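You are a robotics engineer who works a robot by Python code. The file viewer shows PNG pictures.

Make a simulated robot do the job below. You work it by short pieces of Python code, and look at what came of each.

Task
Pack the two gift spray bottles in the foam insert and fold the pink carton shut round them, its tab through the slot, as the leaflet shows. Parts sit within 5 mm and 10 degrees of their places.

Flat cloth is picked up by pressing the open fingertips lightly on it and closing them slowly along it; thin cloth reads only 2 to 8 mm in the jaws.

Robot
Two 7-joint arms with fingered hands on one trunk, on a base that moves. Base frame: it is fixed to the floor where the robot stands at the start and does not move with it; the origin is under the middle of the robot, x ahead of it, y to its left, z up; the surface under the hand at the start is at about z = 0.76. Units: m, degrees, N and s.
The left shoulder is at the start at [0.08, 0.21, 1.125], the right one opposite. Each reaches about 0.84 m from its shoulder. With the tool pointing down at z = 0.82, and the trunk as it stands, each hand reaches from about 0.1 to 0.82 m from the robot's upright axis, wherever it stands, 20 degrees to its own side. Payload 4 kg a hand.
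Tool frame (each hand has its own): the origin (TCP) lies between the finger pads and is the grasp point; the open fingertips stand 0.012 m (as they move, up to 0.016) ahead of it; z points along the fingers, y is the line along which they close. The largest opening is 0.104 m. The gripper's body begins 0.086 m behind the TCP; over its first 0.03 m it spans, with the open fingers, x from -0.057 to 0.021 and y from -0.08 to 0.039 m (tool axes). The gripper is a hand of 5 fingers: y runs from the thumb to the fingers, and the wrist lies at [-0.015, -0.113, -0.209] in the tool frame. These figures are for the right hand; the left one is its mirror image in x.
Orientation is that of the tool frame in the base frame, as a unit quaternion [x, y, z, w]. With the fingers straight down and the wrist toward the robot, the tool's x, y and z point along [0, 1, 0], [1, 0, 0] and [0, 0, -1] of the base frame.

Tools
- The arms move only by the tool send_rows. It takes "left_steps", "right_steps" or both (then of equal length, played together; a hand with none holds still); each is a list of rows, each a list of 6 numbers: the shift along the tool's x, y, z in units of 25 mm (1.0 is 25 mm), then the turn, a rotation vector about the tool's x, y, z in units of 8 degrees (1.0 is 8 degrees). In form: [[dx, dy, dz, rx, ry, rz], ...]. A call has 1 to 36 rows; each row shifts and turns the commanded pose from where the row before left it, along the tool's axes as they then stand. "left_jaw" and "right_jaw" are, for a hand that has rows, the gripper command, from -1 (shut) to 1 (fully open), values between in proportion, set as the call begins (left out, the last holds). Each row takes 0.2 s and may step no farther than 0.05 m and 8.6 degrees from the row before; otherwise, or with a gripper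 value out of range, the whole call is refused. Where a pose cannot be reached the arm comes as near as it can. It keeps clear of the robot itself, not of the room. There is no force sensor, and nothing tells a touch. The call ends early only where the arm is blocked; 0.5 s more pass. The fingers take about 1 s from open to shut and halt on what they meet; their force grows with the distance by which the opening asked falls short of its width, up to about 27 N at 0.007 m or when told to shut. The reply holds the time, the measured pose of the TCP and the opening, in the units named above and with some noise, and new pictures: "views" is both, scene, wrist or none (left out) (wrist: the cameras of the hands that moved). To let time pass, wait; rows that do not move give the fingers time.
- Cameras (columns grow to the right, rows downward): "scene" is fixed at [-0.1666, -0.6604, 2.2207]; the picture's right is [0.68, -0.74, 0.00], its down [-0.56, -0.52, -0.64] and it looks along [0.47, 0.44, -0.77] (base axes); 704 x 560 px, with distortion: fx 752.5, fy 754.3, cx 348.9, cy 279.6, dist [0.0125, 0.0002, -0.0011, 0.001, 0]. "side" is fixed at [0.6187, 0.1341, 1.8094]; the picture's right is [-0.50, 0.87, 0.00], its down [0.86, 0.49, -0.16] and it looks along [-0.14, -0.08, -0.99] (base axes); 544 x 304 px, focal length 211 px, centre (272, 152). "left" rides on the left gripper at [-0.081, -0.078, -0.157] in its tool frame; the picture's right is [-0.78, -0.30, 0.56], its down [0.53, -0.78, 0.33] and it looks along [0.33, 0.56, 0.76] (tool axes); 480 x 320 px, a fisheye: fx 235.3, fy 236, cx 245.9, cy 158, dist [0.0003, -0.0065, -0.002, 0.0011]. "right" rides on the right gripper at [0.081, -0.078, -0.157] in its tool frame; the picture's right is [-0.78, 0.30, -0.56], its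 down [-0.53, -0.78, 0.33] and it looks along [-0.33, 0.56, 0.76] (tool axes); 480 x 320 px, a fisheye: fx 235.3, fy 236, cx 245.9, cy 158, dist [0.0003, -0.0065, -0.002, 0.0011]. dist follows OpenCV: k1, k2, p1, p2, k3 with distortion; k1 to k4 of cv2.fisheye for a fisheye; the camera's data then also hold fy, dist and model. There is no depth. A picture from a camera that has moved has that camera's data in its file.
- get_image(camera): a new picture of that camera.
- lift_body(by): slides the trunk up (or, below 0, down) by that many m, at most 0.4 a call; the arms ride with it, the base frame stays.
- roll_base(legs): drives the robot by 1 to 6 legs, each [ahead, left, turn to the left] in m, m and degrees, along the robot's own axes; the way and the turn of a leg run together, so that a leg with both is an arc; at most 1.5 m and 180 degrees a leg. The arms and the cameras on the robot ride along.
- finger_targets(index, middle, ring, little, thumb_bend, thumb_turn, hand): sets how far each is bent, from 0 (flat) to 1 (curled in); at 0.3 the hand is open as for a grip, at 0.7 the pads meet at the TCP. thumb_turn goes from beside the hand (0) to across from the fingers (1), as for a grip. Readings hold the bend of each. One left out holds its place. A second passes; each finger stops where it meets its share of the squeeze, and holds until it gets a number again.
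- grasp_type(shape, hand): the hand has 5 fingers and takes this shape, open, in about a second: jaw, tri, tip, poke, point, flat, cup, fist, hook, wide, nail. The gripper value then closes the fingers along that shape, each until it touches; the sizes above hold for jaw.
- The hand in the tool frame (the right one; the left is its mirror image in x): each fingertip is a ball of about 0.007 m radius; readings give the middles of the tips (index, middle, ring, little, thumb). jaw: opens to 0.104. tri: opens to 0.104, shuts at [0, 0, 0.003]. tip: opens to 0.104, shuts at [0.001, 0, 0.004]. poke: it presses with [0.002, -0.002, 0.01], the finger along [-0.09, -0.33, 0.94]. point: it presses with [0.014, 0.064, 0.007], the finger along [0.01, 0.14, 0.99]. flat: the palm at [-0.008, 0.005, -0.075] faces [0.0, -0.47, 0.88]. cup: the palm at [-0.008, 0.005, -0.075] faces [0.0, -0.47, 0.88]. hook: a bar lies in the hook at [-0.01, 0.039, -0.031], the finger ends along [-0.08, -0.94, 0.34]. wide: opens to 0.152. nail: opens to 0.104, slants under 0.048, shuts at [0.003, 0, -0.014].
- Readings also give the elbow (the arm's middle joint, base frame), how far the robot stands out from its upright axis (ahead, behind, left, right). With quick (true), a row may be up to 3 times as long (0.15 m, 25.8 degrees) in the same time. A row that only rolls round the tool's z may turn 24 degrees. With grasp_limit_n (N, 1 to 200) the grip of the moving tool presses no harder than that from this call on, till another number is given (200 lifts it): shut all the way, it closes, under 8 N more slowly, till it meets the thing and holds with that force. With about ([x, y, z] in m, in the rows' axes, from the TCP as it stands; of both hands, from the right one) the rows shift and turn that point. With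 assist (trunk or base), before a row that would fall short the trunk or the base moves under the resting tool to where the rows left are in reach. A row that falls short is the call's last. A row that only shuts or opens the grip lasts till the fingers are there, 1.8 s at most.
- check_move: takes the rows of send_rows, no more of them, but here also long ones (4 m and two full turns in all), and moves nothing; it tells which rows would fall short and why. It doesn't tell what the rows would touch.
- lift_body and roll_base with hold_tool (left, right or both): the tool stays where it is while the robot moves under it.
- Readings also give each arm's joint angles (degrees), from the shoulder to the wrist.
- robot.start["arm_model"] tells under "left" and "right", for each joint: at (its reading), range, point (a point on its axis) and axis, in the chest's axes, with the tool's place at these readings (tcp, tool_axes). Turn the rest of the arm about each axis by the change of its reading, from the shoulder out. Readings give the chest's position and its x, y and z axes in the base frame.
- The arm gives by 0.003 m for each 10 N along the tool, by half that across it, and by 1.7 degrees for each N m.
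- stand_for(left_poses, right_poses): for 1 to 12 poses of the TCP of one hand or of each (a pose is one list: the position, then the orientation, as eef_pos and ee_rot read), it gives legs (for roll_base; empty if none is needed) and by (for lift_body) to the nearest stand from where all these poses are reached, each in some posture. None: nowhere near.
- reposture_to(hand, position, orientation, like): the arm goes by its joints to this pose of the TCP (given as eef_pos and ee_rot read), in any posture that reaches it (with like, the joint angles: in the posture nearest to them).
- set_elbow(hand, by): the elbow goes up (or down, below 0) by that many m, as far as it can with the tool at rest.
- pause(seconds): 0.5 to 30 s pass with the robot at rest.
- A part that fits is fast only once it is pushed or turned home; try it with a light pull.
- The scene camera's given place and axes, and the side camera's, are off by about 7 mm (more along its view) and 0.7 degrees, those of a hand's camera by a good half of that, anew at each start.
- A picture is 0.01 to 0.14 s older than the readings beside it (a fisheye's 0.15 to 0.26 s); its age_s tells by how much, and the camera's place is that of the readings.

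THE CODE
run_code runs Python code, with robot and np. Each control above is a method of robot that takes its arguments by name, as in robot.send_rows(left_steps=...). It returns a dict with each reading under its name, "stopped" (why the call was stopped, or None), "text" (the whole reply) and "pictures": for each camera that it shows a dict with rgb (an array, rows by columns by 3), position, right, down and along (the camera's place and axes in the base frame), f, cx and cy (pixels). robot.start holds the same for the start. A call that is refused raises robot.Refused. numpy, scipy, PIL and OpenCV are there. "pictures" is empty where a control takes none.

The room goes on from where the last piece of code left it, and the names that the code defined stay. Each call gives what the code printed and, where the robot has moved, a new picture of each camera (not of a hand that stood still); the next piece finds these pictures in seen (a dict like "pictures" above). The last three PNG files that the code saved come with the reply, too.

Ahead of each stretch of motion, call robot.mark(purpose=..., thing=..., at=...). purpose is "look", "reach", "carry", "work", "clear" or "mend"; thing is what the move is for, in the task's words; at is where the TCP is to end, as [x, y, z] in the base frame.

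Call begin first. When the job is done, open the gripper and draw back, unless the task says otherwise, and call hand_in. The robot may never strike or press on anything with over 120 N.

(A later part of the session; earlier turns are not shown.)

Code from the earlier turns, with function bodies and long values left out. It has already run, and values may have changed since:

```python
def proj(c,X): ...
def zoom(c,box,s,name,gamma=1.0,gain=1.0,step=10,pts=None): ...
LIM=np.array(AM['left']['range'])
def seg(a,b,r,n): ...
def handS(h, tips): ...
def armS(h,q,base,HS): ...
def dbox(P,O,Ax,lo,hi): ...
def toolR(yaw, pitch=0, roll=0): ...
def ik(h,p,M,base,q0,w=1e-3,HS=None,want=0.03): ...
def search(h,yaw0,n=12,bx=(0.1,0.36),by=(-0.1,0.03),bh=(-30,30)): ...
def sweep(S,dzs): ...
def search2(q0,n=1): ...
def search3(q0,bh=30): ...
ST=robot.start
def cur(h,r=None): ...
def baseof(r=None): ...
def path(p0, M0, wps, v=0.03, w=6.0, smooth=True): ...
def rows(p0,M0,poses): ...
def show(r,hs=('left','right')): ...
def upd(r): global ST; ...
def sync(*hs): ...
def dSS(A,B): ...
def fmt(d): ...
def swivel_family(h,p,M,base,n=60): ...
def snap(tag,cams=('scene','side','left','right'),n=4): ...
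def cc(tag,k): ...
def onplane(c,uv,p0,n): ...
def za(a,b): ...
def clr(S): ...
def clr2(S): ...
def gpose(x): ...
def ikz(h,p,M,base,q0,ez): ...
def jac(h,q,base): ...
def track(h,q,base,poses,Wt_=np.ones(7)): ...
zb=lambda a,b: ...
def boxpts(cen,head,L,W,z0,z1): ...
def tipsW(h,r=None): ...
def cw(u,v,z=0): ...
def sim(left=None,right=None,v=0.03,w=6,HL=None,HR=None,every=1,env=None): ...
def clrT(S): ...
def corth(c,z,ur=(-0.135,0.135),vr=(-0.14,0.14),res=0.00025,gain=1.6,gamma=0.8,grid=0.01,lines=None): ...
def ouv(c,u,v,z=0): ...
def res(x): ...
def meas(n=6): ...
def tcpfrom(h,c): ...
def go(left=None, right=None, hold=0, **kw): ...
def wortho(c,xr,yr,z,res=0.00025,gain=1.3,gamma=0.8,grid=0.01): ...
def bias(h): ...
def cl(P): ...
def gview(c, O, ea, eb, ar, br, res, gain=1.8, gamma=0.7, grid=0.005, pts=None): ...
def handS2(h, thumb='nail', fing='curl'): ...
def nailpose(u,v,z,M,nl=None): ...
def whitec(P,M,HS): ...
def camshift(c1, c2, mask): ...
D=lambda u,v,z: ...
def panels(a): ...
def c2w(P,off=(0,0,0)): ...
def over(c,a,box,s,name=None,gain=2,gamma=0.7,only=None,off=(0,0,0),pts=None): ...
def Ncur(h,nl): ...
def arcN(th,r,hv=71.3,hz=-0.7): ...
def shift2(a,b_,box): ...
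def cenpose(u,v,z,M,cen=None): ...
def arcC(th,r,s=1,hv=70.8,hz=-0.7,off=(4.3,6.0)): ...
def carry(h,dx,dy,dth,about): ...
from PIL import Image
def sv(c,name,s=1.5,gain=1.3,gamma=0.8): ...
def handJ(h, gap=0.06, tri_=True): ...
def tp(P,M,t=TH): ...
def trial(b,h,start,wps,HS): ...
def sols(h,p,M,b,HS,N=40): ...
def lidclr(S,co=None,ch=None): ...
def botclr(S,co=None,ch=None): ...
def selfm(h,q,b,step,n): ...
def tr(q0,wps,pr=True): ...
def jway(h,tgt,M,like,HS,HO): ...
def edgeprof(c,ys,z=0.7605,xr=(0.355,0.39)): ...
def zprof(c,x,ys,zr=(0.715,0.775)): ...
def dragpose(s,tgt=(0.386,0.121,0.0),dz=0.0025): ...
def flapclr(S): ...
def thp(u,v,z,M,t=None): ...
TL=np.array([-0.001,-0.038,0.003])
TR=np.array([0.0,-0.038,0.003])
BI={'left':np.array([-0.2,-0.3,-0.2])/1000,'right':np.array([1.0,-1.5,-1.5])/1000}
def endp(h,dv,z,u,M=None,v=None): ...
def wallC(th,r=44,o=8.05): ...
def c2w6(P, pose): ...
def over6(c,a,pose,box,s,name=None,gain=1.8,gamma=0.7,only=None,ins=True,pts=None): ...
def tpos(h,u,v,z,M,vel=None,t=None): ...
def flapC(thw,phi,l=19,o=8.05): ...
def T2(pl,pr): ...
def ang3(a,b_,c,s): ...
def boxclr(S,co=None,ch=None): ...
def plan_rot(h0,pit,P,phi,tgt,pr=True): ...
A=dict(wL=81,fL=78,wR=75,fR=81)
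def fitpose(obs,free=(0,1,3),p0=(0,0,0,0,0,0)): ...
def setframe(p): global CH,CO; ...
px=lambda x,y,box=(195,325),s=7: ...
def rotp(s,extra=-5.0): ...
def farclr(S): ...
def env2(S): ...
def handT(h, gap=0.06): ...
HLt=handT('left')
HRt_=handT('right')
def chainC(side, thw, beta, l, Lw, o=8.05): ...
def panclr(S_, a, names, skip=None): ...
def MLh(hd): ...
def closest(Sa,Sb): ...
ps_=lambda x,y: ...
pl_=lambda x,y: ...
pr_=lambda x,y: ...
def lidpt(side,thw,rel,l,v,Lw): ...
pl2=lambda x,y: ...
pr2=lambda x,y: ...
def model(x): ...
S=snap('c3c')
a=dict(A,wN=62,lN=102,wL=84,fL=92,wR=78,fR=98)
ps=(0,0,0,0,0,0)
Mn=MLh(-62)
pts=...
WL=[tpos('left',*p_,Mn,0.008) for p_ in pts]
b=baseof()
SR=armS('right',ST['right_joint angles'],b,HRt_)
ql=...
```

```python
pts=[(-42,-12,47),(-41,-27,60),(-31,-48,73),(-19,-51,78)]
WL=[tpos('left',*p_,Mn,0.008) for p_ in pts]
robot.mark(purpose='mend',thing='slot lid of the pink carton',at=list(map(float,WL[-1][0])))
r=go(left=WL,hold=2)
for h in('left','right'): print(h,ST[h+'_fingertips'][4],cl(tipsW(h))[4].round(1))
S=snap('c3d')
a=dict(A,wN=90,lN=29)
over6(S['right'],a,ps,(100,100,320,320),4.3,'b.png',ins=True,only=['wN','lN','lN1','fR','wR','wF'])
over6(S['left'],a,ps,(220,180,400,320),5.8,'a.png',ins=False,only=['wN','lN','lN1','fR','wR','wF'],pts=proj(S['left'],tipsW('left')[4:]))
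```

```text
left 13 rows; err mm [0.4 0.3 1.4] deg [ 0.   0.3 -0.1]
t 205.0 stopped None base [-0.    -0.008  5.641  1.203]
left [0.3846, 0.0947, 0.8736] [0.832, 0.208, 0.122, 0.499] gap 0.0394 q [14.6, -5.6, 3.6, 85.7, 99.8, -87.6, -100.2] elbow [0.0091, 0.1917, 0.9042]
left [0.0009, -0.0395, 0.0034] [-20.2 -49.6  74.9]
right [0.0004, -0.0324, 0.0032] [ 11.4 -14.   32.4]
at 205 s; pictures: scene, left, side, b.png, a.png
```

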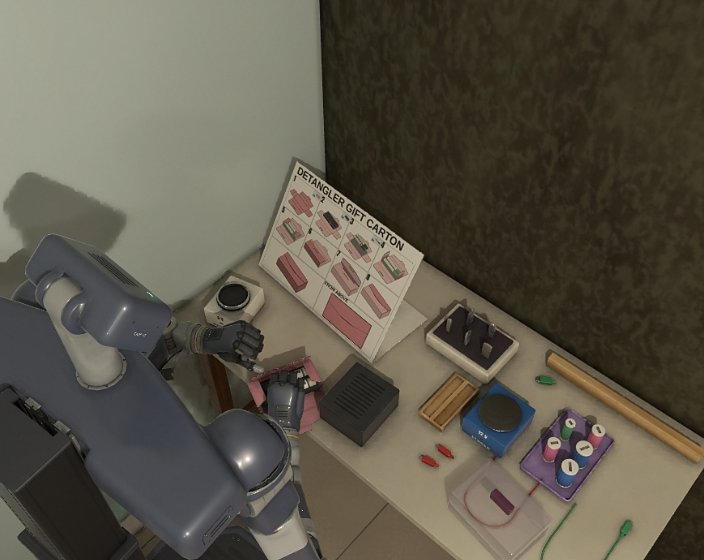

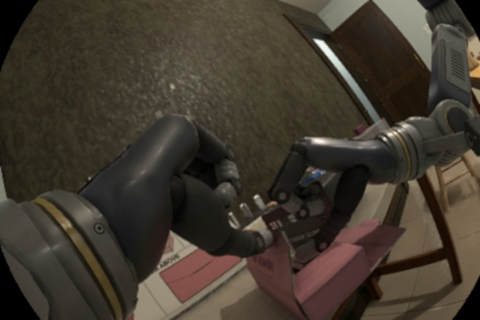

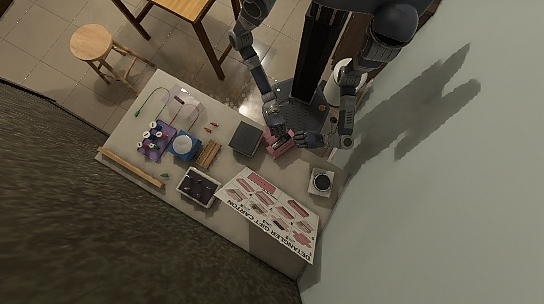

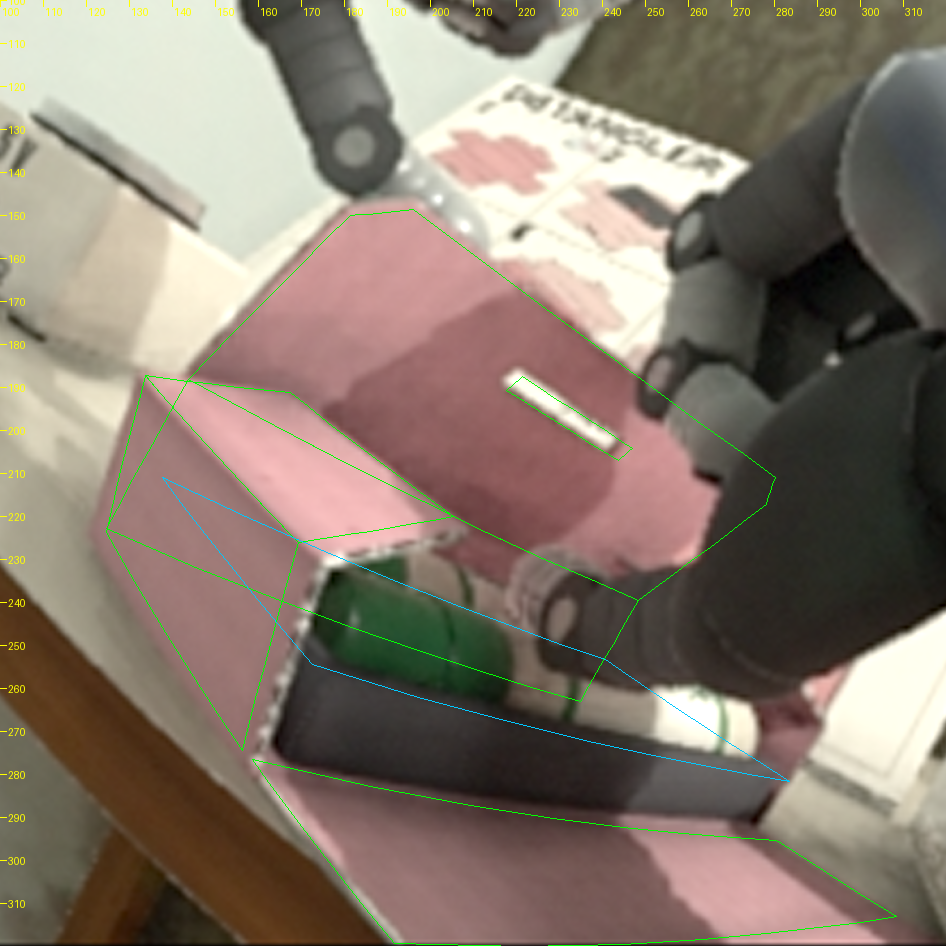

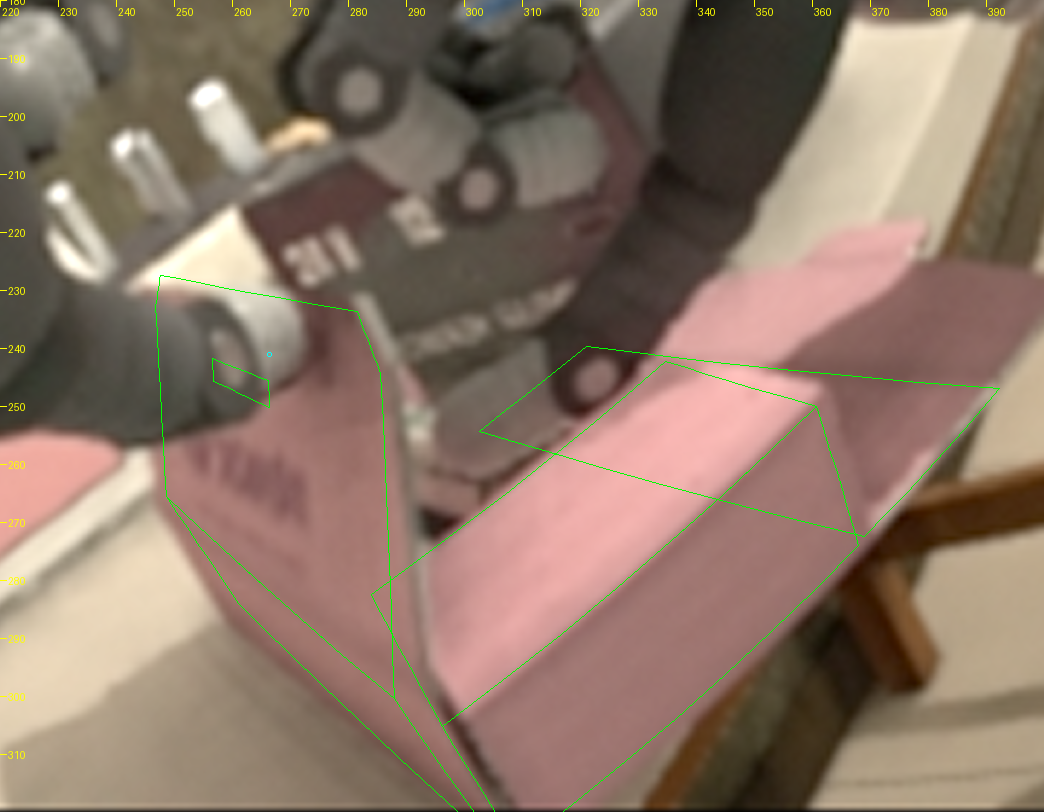

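```python
print('corner 51.5',T2((282.9,230.9),(196.5,146)))
print('corner 44',T2((287.2,239.5),(183.3,147.2)))
print('crease',T2((294.5,294.7),(144.2,186.5)))
print('thumb',T2((263.2,238.8),(205,152.5)), cl(tipsW('left'))[4].round(1))
zoom(S['right'],(165,120,235,180),13,'b.png',gain=1.5,gamma=0.8,pts=proj(S['right'],tipsW('left')[4:]))
zoom(S['left'],(240,215,310,275),13,'a.png',gain=1.8,gamma=0.8,pts=proj(S['left'],tipsW('left')[4:]))
```

```text
corner 51.5 (array([ -8.7, -65.7,  77.9]), array([0.1, 0.2]), array([ 0.2, -0.1]))
corner 44 (array([-11.3, -72.7,  72.2]), array([0.2, 0.4]), array([ 0.4, -0.3]))
crease (array([-29.2, -74.5,  33.4]), array([0.2, 0.3]), array([ 0.3, -0.2]))
thumb (array([-21.2, -49.2,  79. ]), array([-0.4, -1.3]), array([-1. ,  0.9])) [-20.2 -49.6  74.9]
at 205 s; pictures: b.png, a.png
```

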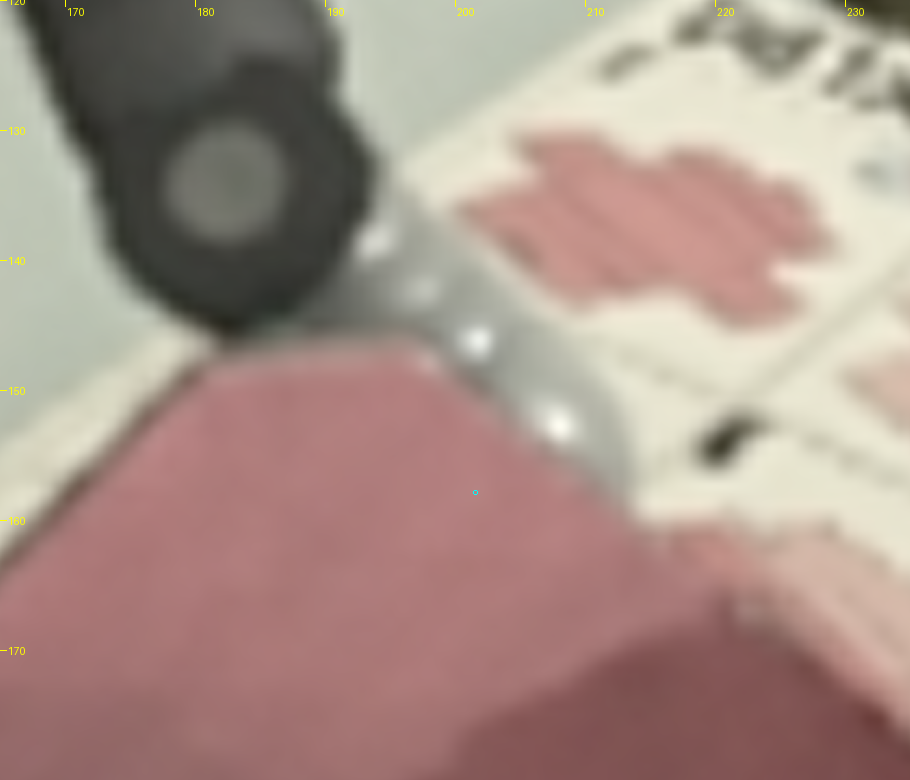

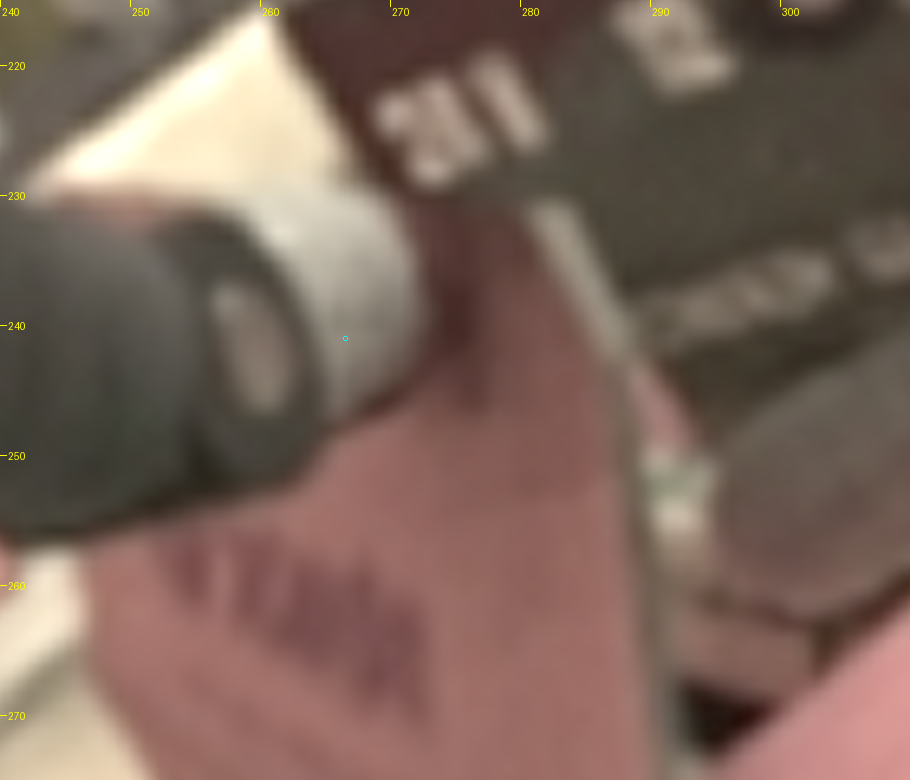

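```python
pts=[(-14,-51,80),(-10,-51,80.8),(-7.5,-51,79),(-7,-51,72),(-7,-51,62)]
WL=[tpos('left',*p_,Mn,0.004) for p_ in pts]
robot.mark(purpose='work',thing='slot lid of the pink carton',at=list(map(float,WL[-1][0])))
r=go(left=WL,hold=2)
for h in('left','right'): print(h,ST[h+'_fingertips'][4],cl(tipsW(h))[4].round(1))
S=snap('c3e')
a=dict(A,wN=70,lN=77)
over6(S['right'],a,ps,(100,100,320,320),4.3,'b.png',ins=True,only=['wN','lN','lN1','fR','wR','wF'])
over6(S['left'],a,ps,(220,180,400,320),5.8,'a.png',ins=False,only=['wN','lN','lN1','fR','wR','wF'],pts=proj(S['left'],tipsW('left')[4:]))
```

```text
left 12 rows; err mm [-1.6 -0.3  4.4] deg [-0.1  0.2 -0.2]
t 207.6 stopped None base [-0.    -0.008  5.641  1.203]
left [0.3774, 0.0833, 0.8606] [0.832, 0.207, 0.122, 0.5] gap 0.0376 q [13.9, -6.9, 2.4, 83.9, 100.3, -86.3, -103.6] elbow [0.0037, 0.1894, 0.9073]
left [0.0002, -0.0352, 0.0032] [ -5.2 -50.1  65.7]
right [0.0004, -0.0324, 0.0032] [ 11.6 -13.9  32.4]
at 208 s; pictures: scene, left, side, b.png, a.png
```

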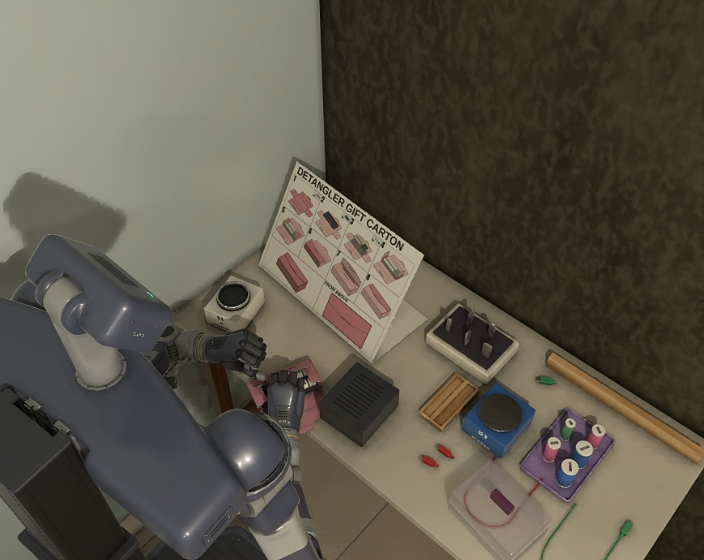

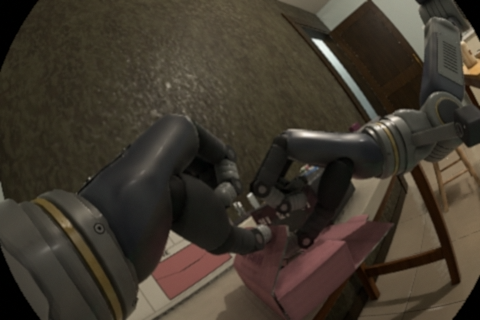

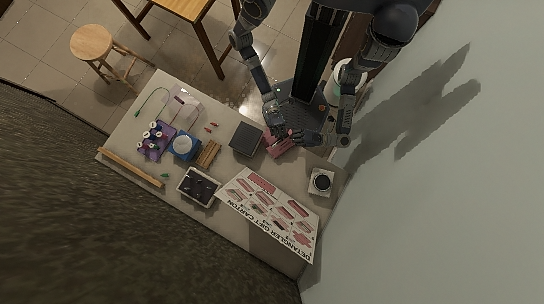

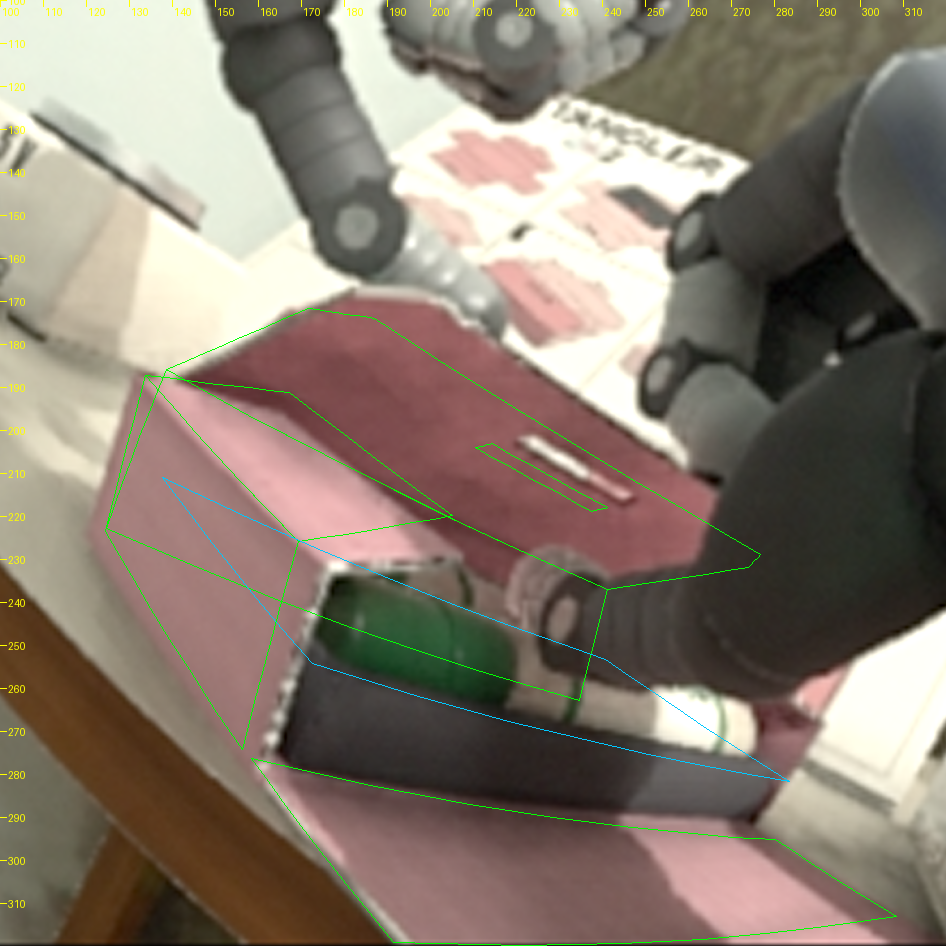

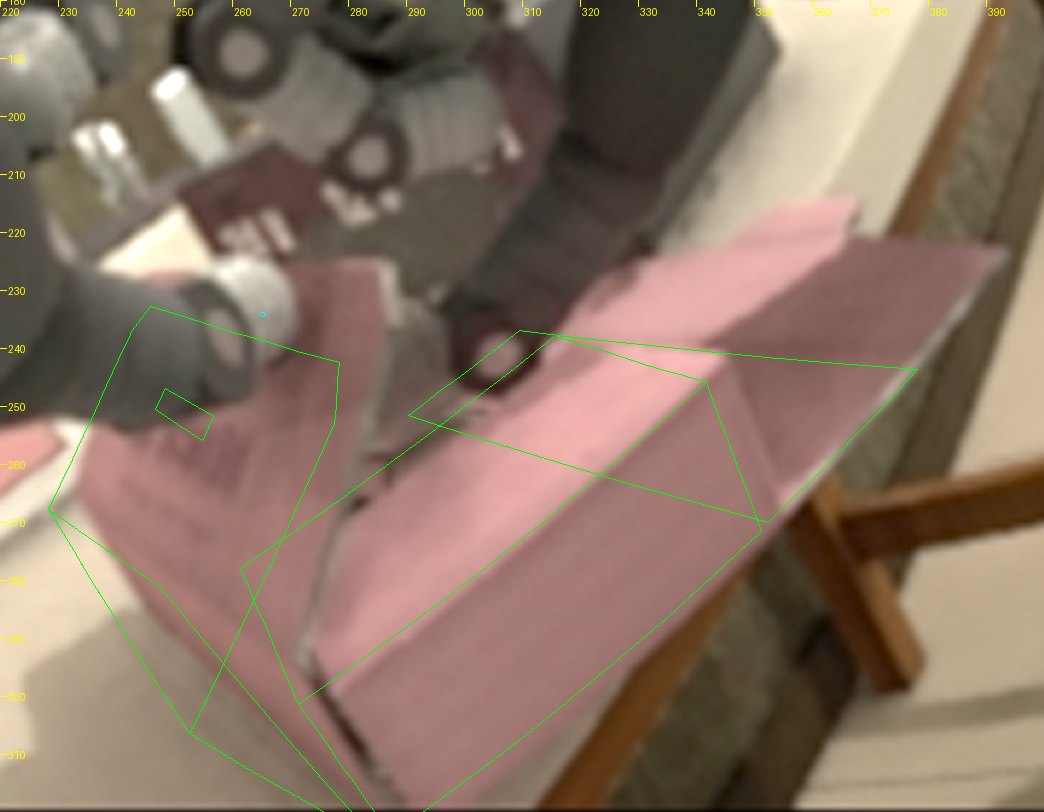

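```python
pl_=lambda x,y:px(x,y,(220,180),5.8); pr_=lambda x,y:px(x,y,(100,100),4.3)
print('corner 51.5',T2(pl_(385,262),pr_(432,295)))
print('corner 44',T2(pl_(392,320),pr_(362,290)))
print('crease',T2(pl_(303,655),pr_(180,380)))
print('wall top near',T2(pl_(335,697),pr_(140,375)))
```

```text
corner 51.5 (array([  9.2, -64.8,  64.8]), array([0.2, 0.5]), array([ 0.4, -0.4]))
corner 44 (array([  3.8, -72.3,  59.9]), array([0.2, 0.4]), array([ 0.3, -0.3]))
crease (array([-29.1, -75.3,  31.3]), array([0.2, 0.3]), array([ 0.2, -0.2]))
wall top near (array([-29.5, -82.5,  28. ]), array([-0.3, -0.5]), array([-0.4,  0.3]))
at 208 s; pictures: none, as the robot has not moved
```

```python
pts=[(-9.5,-51,53),(-14,-51,44.5)]
WL=[tpos('left',*p_,Mn,0.005) for p_ in pts]
r=go(left=WL,hold=2)
for h in('left','right'): print(h,ST[h+'_fingertips'][4],cl(tipsW(h))[4].round(1))
S=snap('c3f')
a=dict(A,wN=70,lN=88); ps=(3,0,0,0,0,0)
over6(S['right'],a,ps,(100,100,320,320),4.3,'b.png',ins=True,only=['wN','lN','lN1','fR','wR','wF'])
over6(S['left'],a,ps,(220,180,400,320),5.8,'a.png',ins=False,only=['wN','lN','lN1','fR','wR','wF'],pts=proj(S['left'],tipsW('left')[4:]))
```

```text
left 6 rows; err mm [-1.  -0.6  4.1] deg [-0.1  0.3 -0.1]
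t 208.9 stopped None base [ 0.    -0.008  5.641  1.203]
left [0.381, 0.0893, 0.8428] [0.832, 0.208, 0.122, 0.5] gap 0.0365 q [14.3, -5.3, 3.1, 79.1, 100.2, -88.0, -106.5] elbow [0.0127, 0.1907, 0.9068]
left [-0.0003, -0.0326, 0.0031] [-11.1 -48.8  50.3]
right [0.0004, -0.0324, 0.0032] [ 11.7 -14.   32.4]
at 209 s; pictures: scene, left, side, b.png, a.png
```

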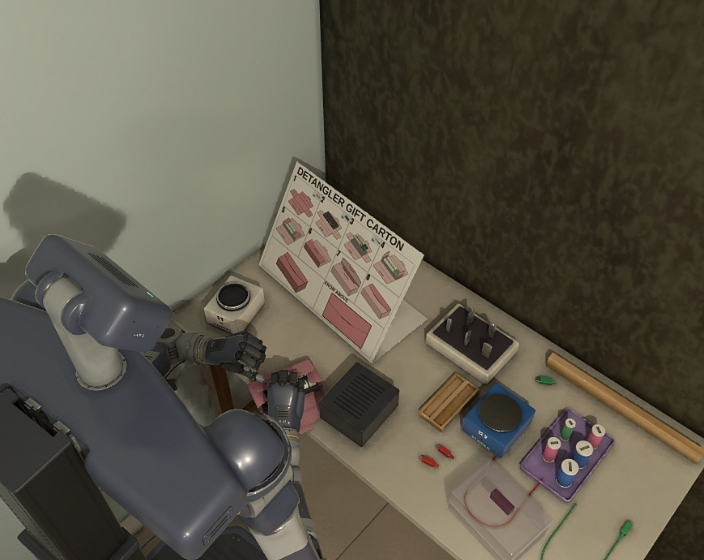

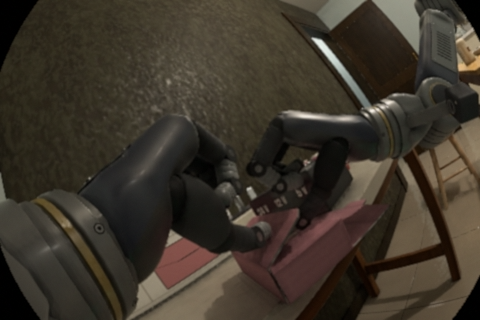

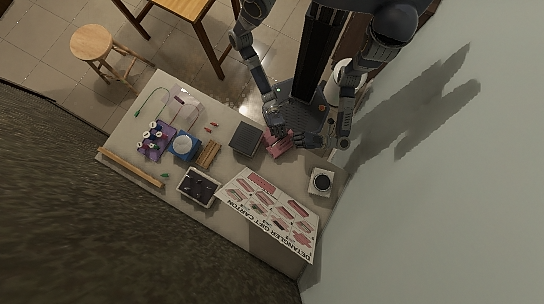

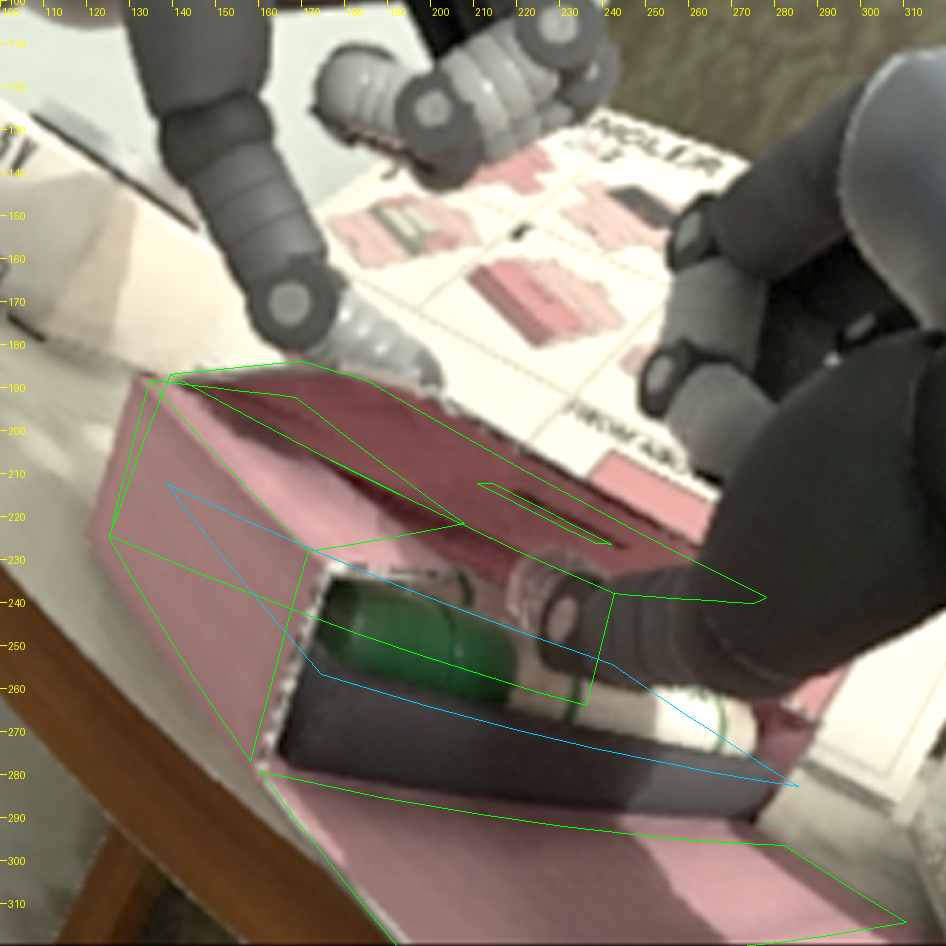

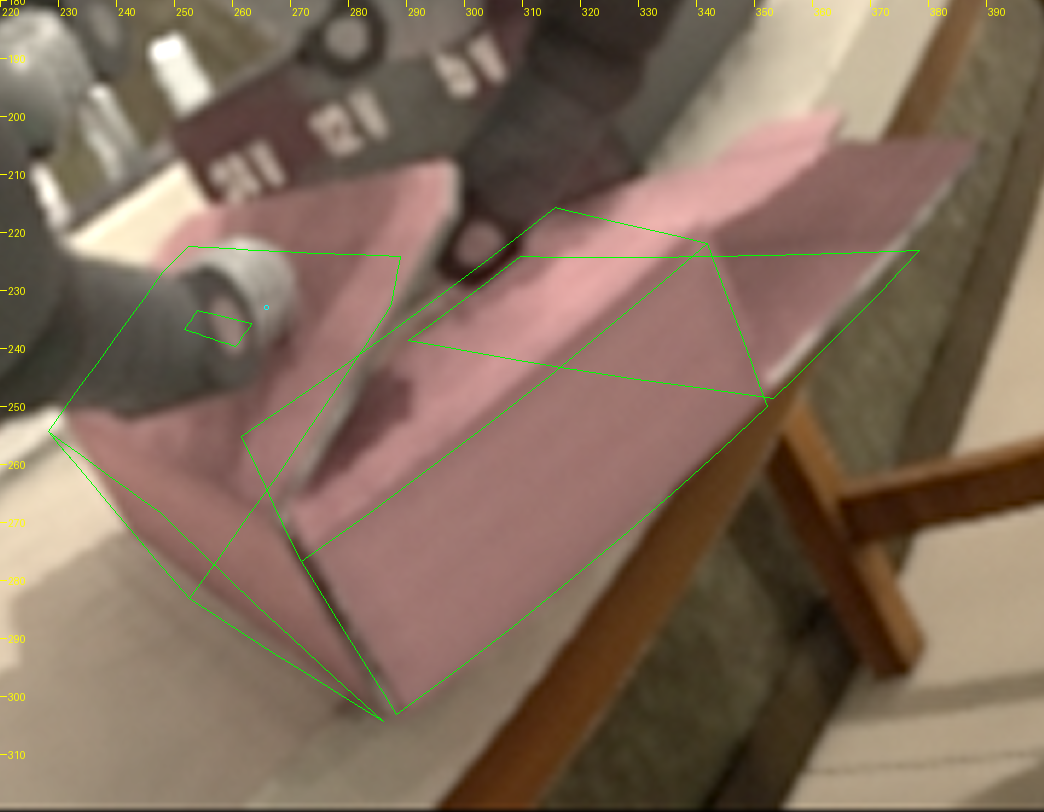

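```python
WL=[tpos('left',-21,-50,40,toolR(-62,-56),0.005),tpos('left',-28,-48,36,toolR(-62,-50),0.005),tpos('left',-35,-48,31.5,toolR(-62,-50),0.005)]
b=baseof(); SR=armS('right',ST['right_joint angles'],b,HRt_); ql=ST['left_joint angles']
for w_ in WL:
    ql=track('left',ql,b,[w_[:2]]*2)[-1]; print(closest(armS('left',ql,b,HLt),SR))
r=go(left=WL,hold=2)
for h in('left','right'): print(h,ST[h+'_fingertips'][4],cl(tipsW(h))[4].round(1))
S=snap('c3g')
a=dict(A,wN=62,lN=104); ps=(3,0,0,0,0,0)
over6(S['right'],a,ps,(100,100,320,320),4.3,'b.png',ins=True,only=['wN','lN','lN1','fR','wR','wF'])
over6(S['left'],a,ps,(210,170,400,320),5.5,'a.png',ins=False,only=['wN','lN','lN1','fR','wR','wF'],pts=proj(S['left'],tipsW('left')[4:]))
```

```text
(np.float64(0.012), array([ -7., -43., 114.]), array([ 14., -24., 108.]))
(np.float64(0.008), array([ -9., -35., 108.]), array([ 14., -24., 108.]))
(np.float64(0.015), array([-16., -35., 103.]), array([ 14., -24., 108.]))
left 8 rows; err mm [-0.2  0.6  6.4] deg [-0.2  0.4 -0.6]
t 210.6 stopped None base [-1.000e-03 -9.000e-03  5.641e+00  1.202e+00]
left [0.3968, 0.102, 0.8282] [0.88, 0.216, 0.097, 0.411] gap 0.0347 q [13.9, -2.6, 3.8, 83.3, 88.0, -85.5, -98.8] elbow [0.0253, 0.1952, 0.9066]
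left [-0.002, -0.0278, 0.0027] [-30.  -43.5  42.9]
right [0.0004, -0.0324, 0.0032] [ 12.1 -14.1  32.5]
at 211 s; pictures: scene, left, side, b.png, a.png
```

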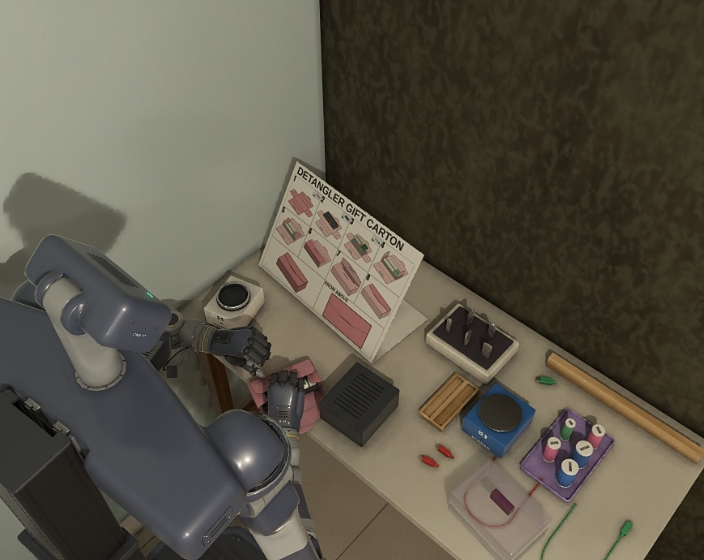

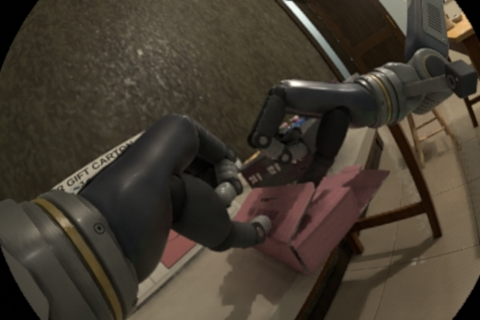

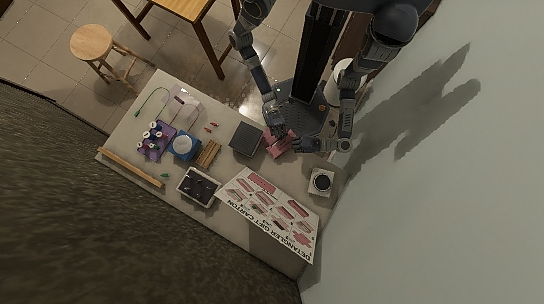

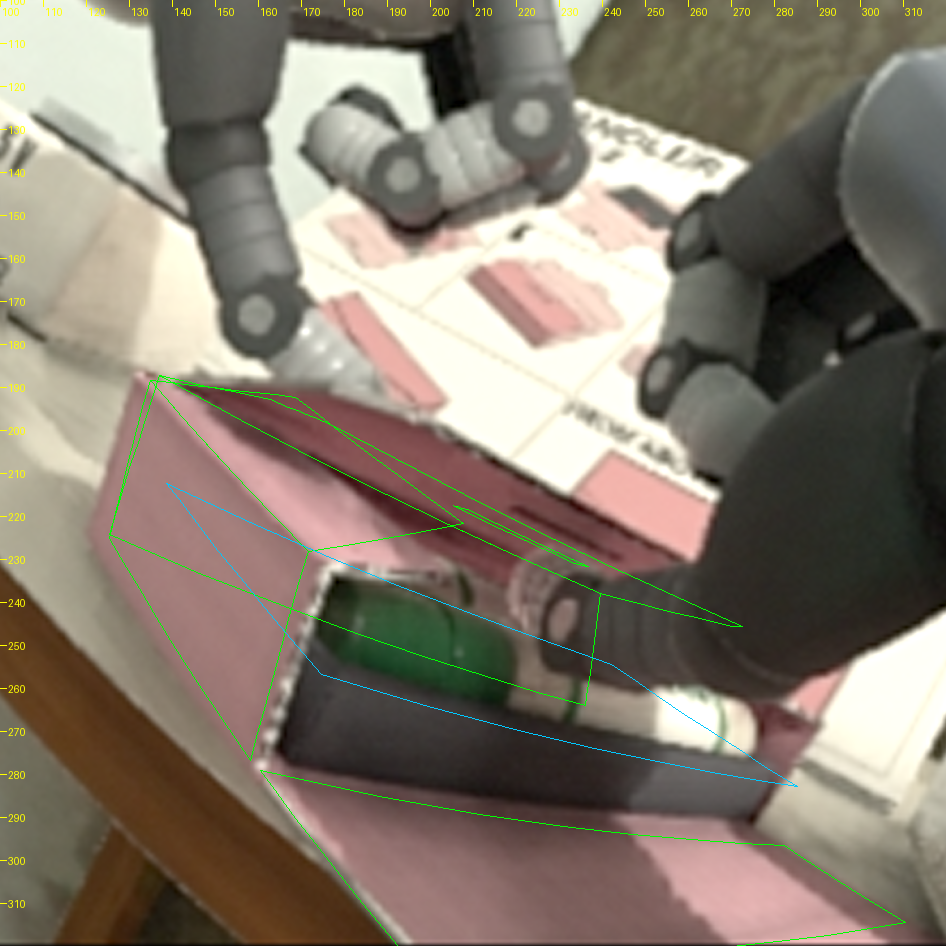

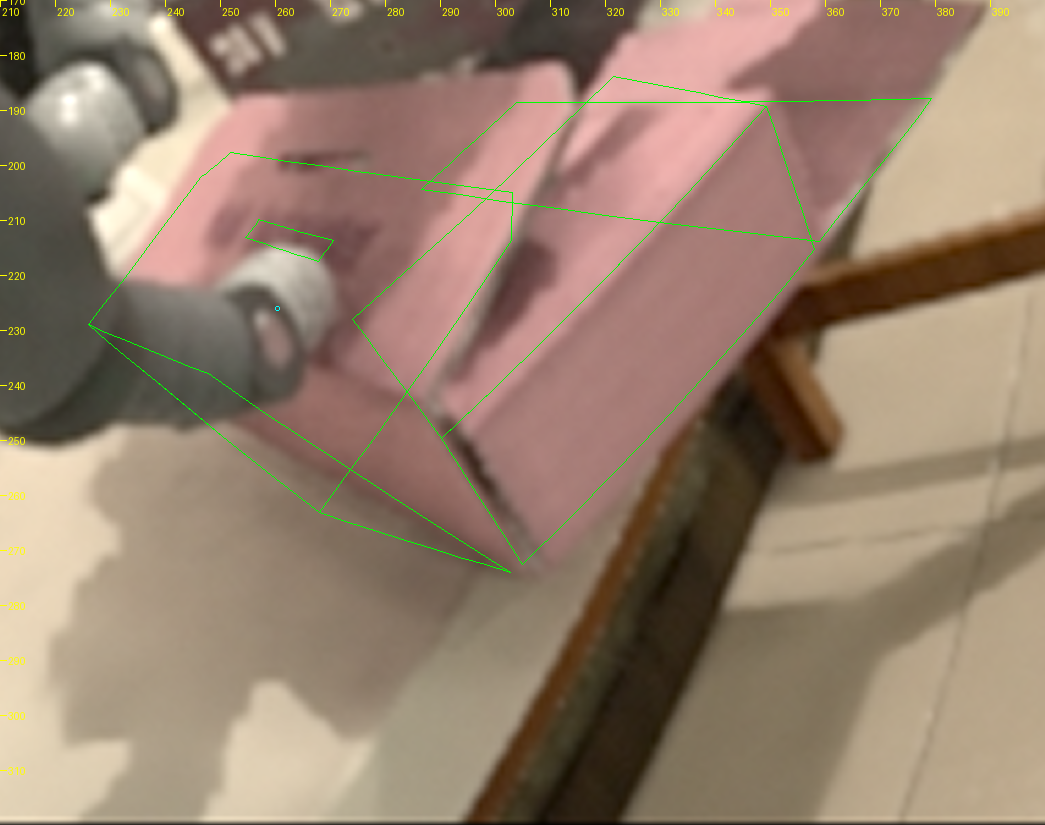

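```python
import inspect
S=snap('r0')
print(S.keys())
```

```text
dict_keys(['scene', 'side', 'left', 'right'])
at 211 s; pictures: none, as the robot has not moved
```

```python
zoom(S['left'],(0,0,480,320),2.2,'a.png',gain=1.5,gamma=0.75,step=40)
zoom(S['right'],(0,0,480,320),2.2,'b.png',gain=1.5,gamma=0.75,step=40)
c=S['scene']; p=proj(c,cw(0,0,0)); print(p)
I1=zoom(c,(p[0]-80,p[1]-70,p[0]+80,p[1]+60),5,None,gain=1.3,gamma=0.8,step=20)
c=S['side']; p=proj(c,cw(0,0,0)); print(p)
I2=zoom(c,(p[0]-50,p[1]-40,p[0]+50,p[1]+41.25),8,None,gain=1.3,gamma=0.8,step=20)
I=Image.new('RGB',(1600,650)); I.paste(I1,(0,0)); I.paste(I2,(800,0)); I.save('c.png')
show(ST)
```

```text
[287.19646177 388.86618912]
[281.16800783 144.9685804 ]
t 210.6 stopped None base [-1.000e-03 -9.000e-03  5.641e+00  1.202e+00]
left [0.3968, 0.102, 0.8282] [0.88, 0.216, 0.097, 0.411] gap 0.0347 q [13.9, -2.6, 3.8, 83.3, 88.0, -85.5, -98.8] elbow [0.0253, 0.1952, 0.9066]
right [0.403, 0.0704, 0.826] [0.335, 0.758, 0.51, 0.23] gap 0.0366 q [-88.0, -20.5, 31.7, 78.2, 32.9, 46.5, -19.1] elbow [0.0979, -0.3328, 0.9281]
at 211 s; pictures: a.png, b.png, c.png
```

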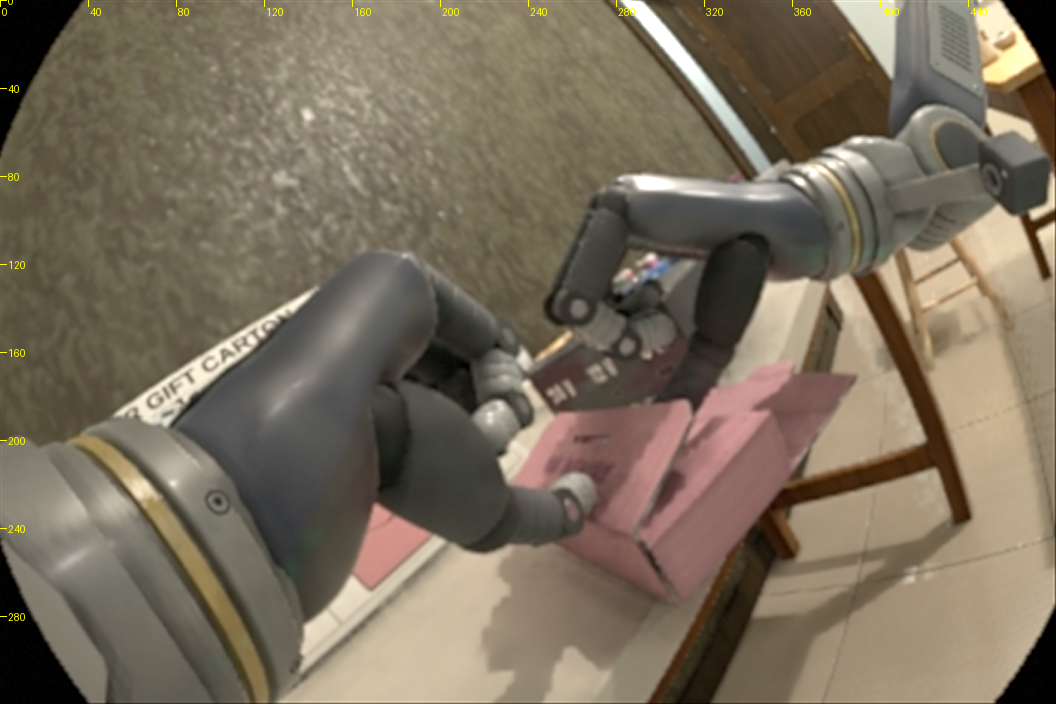

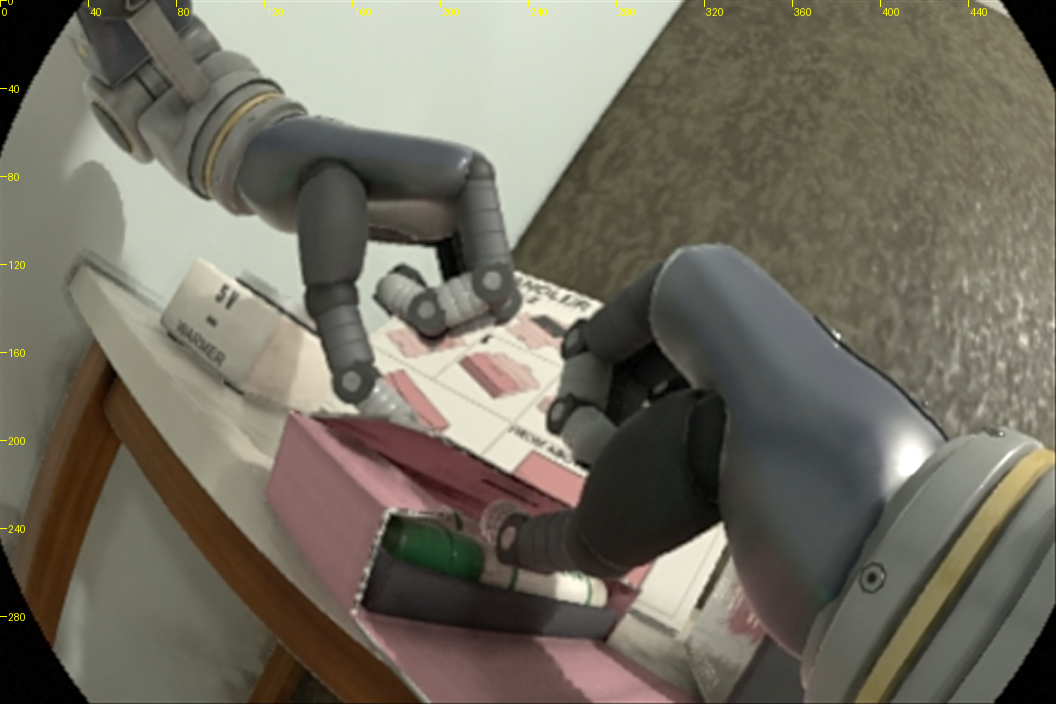

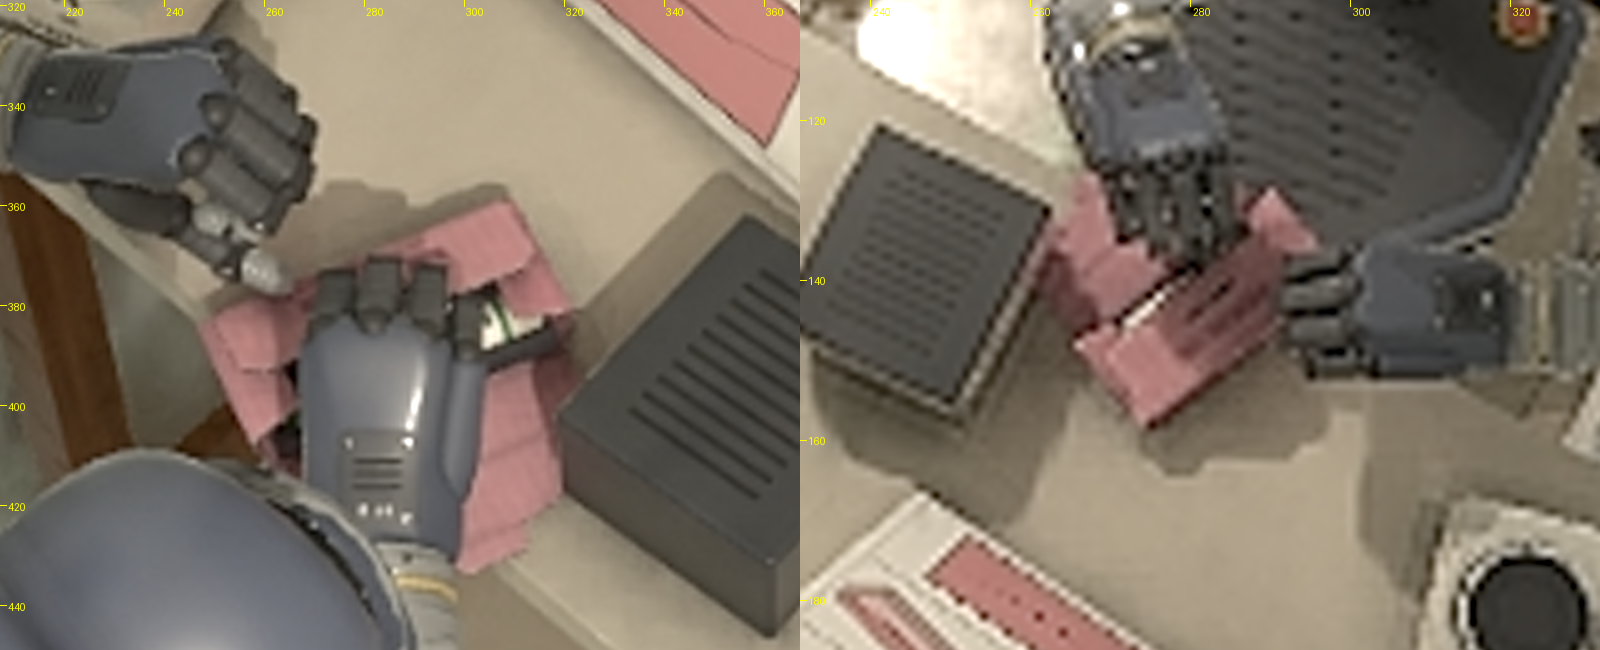

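```python
print(np.round(HRt_[0]*1000,1) if isinstance(HRt_,tuple) else np.round(np.array(HRt_)*1000,1))
print(LIM, A, BI, TL, TR)
```

```text
[[ -15.  -113.  -209.    31. ]
 [ -15.  -100.1 -192.1   31. ]
 [ -15.   -87.3 -175.2   31. ]
 [ -15.   -74.4 -158.3   31. ]
 [ -15.   -61.6 -141.3   31. ]
 [ -30.4  -52.5 -129.4   21. ]
 [ -32.6  -38.4 -110.8   21. ]
 [ -34.8  -24.3  -92.3   21. ]
 [ -37.   -10.1  -73.7   21. ]
 [ -15.   -52.5 -129.4   21. ]
 [ -15.   -38.4 -110.8   21. ]
 [ -15.   -24.3  -92.3   21. ]
 [ -15.   -10.1  -73.7   21. ]
 [  -1.   -52.5 -129.4   21. ]
 [   1.   -38.4 -110.8   21. ]
 [   3.   -24.3  -92.3   21. ]
 [   5.   -10.1  -73.7   21. ]
 [   8.    22.   -68.     8.5]
 [   8.    25.7  -55.     8.5]
 [   8.    29.3  -42.     8.5]
 [   8.    33.   -29.     8.5]
 [   8.    33.   -29.     8.5]
 [   8.    24.   -29.     8.5]
 [   8.    15.   -29.     8.5]
 [   8.     6.   -29.     8.5]
 [   8.     6.   -29.     8.5]
 [   8.     0.7  -35.     8.5]
 [   8.    -4.7  -41.     8.5]
 [   8.   -10.   -47.     8.5]
 [  -9.    22.   -68.     8.5]
 [  -9.    25.7  -55.     8.5]
 [  -9.    29.3  -42.     8.5]
 [  -9.    33.   -29.     8.5]
 [  -9.    33.   -29.     8.5]
 [  -9.    24.   -29.     8.5]
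 [  -9.    15.   -29.     8.5]
 [  -9.     6.   -29.     8.5]
 [  -9.     6.   -29.     8.5]
 [  -9.     0.7  -35.     8.5]
 [  -9.    -4.7  -41.     8.5]
 [  -9.   -10.   -47.     8.5]
 [ -26.    22.   -72.     8.5]
 [ -26.    25.7  -59.     8.5]
 [ -26.    29.3  -46.     8.5]
 [ -26.    33.   -33.     8.5]
 [ -26.    33.   -33.     8.5]
 [ -26.    24.   -33.     8.5]
 [ -26.    15.   -33.     8.5]
 [ -26.     6.   -33.     8.5]
 [ -26.     6.   -33.     8.5]
 [ -26.     0.7  -39.     8.5]
 [ -26.    -4.7  -45.     8.5]
 [ -26.   -10.   -51.     8.5]
 [ -40.    22.   -80.     8.5]
 [ -40.    25.7  -67.     8.5]
 [ -40.    29.3  -54.     8.5]
 [ -40.    33.   -41.     8.5]
 [ -40.    33.   -41.     8.5]
 [ -40.    24.   -41.     8.5]
 [ -40.    15.   -41.     8.5]
 [ -40.     6.   -41.     8.5]
 [ -40.     6.   -41.     8.5]
 [ -40.     0.7  -47.     8.5]
 [ -40.    -4.7  -53.     8.5]
 [ -40.   -10.   -59.     8.5]
 [   1.   -31.5  -88.    18. ]
 [   1.   -32.7  -81.1   17.7]
 [   1.   -34.   -74.1   17.3]
 [   1.   -35.2  -67.2   17. ]
 [   1.   -35.2  -67.2   17. ]
 [   1.   -37.4  -61.5   15. ]
 [   1.   -39.6  -55.9   13. ]
 [   1.   -41.8  -50.3   11. ]
 [   1.   -41.8  -50.3   11. ]
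 [   1.   -41.7  -39.8   10.3]
 [   1.   -41.6  -29.3    9.7]
 [   1.   -41.5  -18.7    9. ]
 [   1.   -41.5  -18.7    9. ]
 [   1.   -40.3  -11.7    8.4]
 [   1.   -39.2   -4.6    7.9]
 [   1.   -38.     2.4    7.3]
 [  85.   -83.  -170.    23. ]
 [  84.   -83.  -165.    12. ]
 [  64.2  -83.6 -166.6   12. ]
 [  44.4  -84.1 -168.3   12. ]
 [  24.6  -84.7 -169.9   12. ]
 [   4.8  -85.2 -171.5   12. ]
 [ -15.   -85.8 -173.2   12. ]
 [  70.   -95.  -180.     8. ]
 [  53.3 -100.  -186.7    8. ]
 [  36.7 -105.  -193.3    8. ]
 [  20.  -110.  -200.     8. ]]
[[-107.  107.]
 [ -66.  124.]
 [-147.  147.]
 [   2.  147.]
 [-164.  164.]
 [-115.  115.]
 [-172.  172.]] {'wL': 81, 'fL': 78, 'wR': 75, 'fR': 81} {'left': array([0.   , 0.001, 0.003]), 'right': array([-0.0008, -0.0004,  0.0005])} [-0.001 -0.038  0.003] [ 0.    -0.038  0.003]
at 211 s; pictures: none, as the robot has not moved
```

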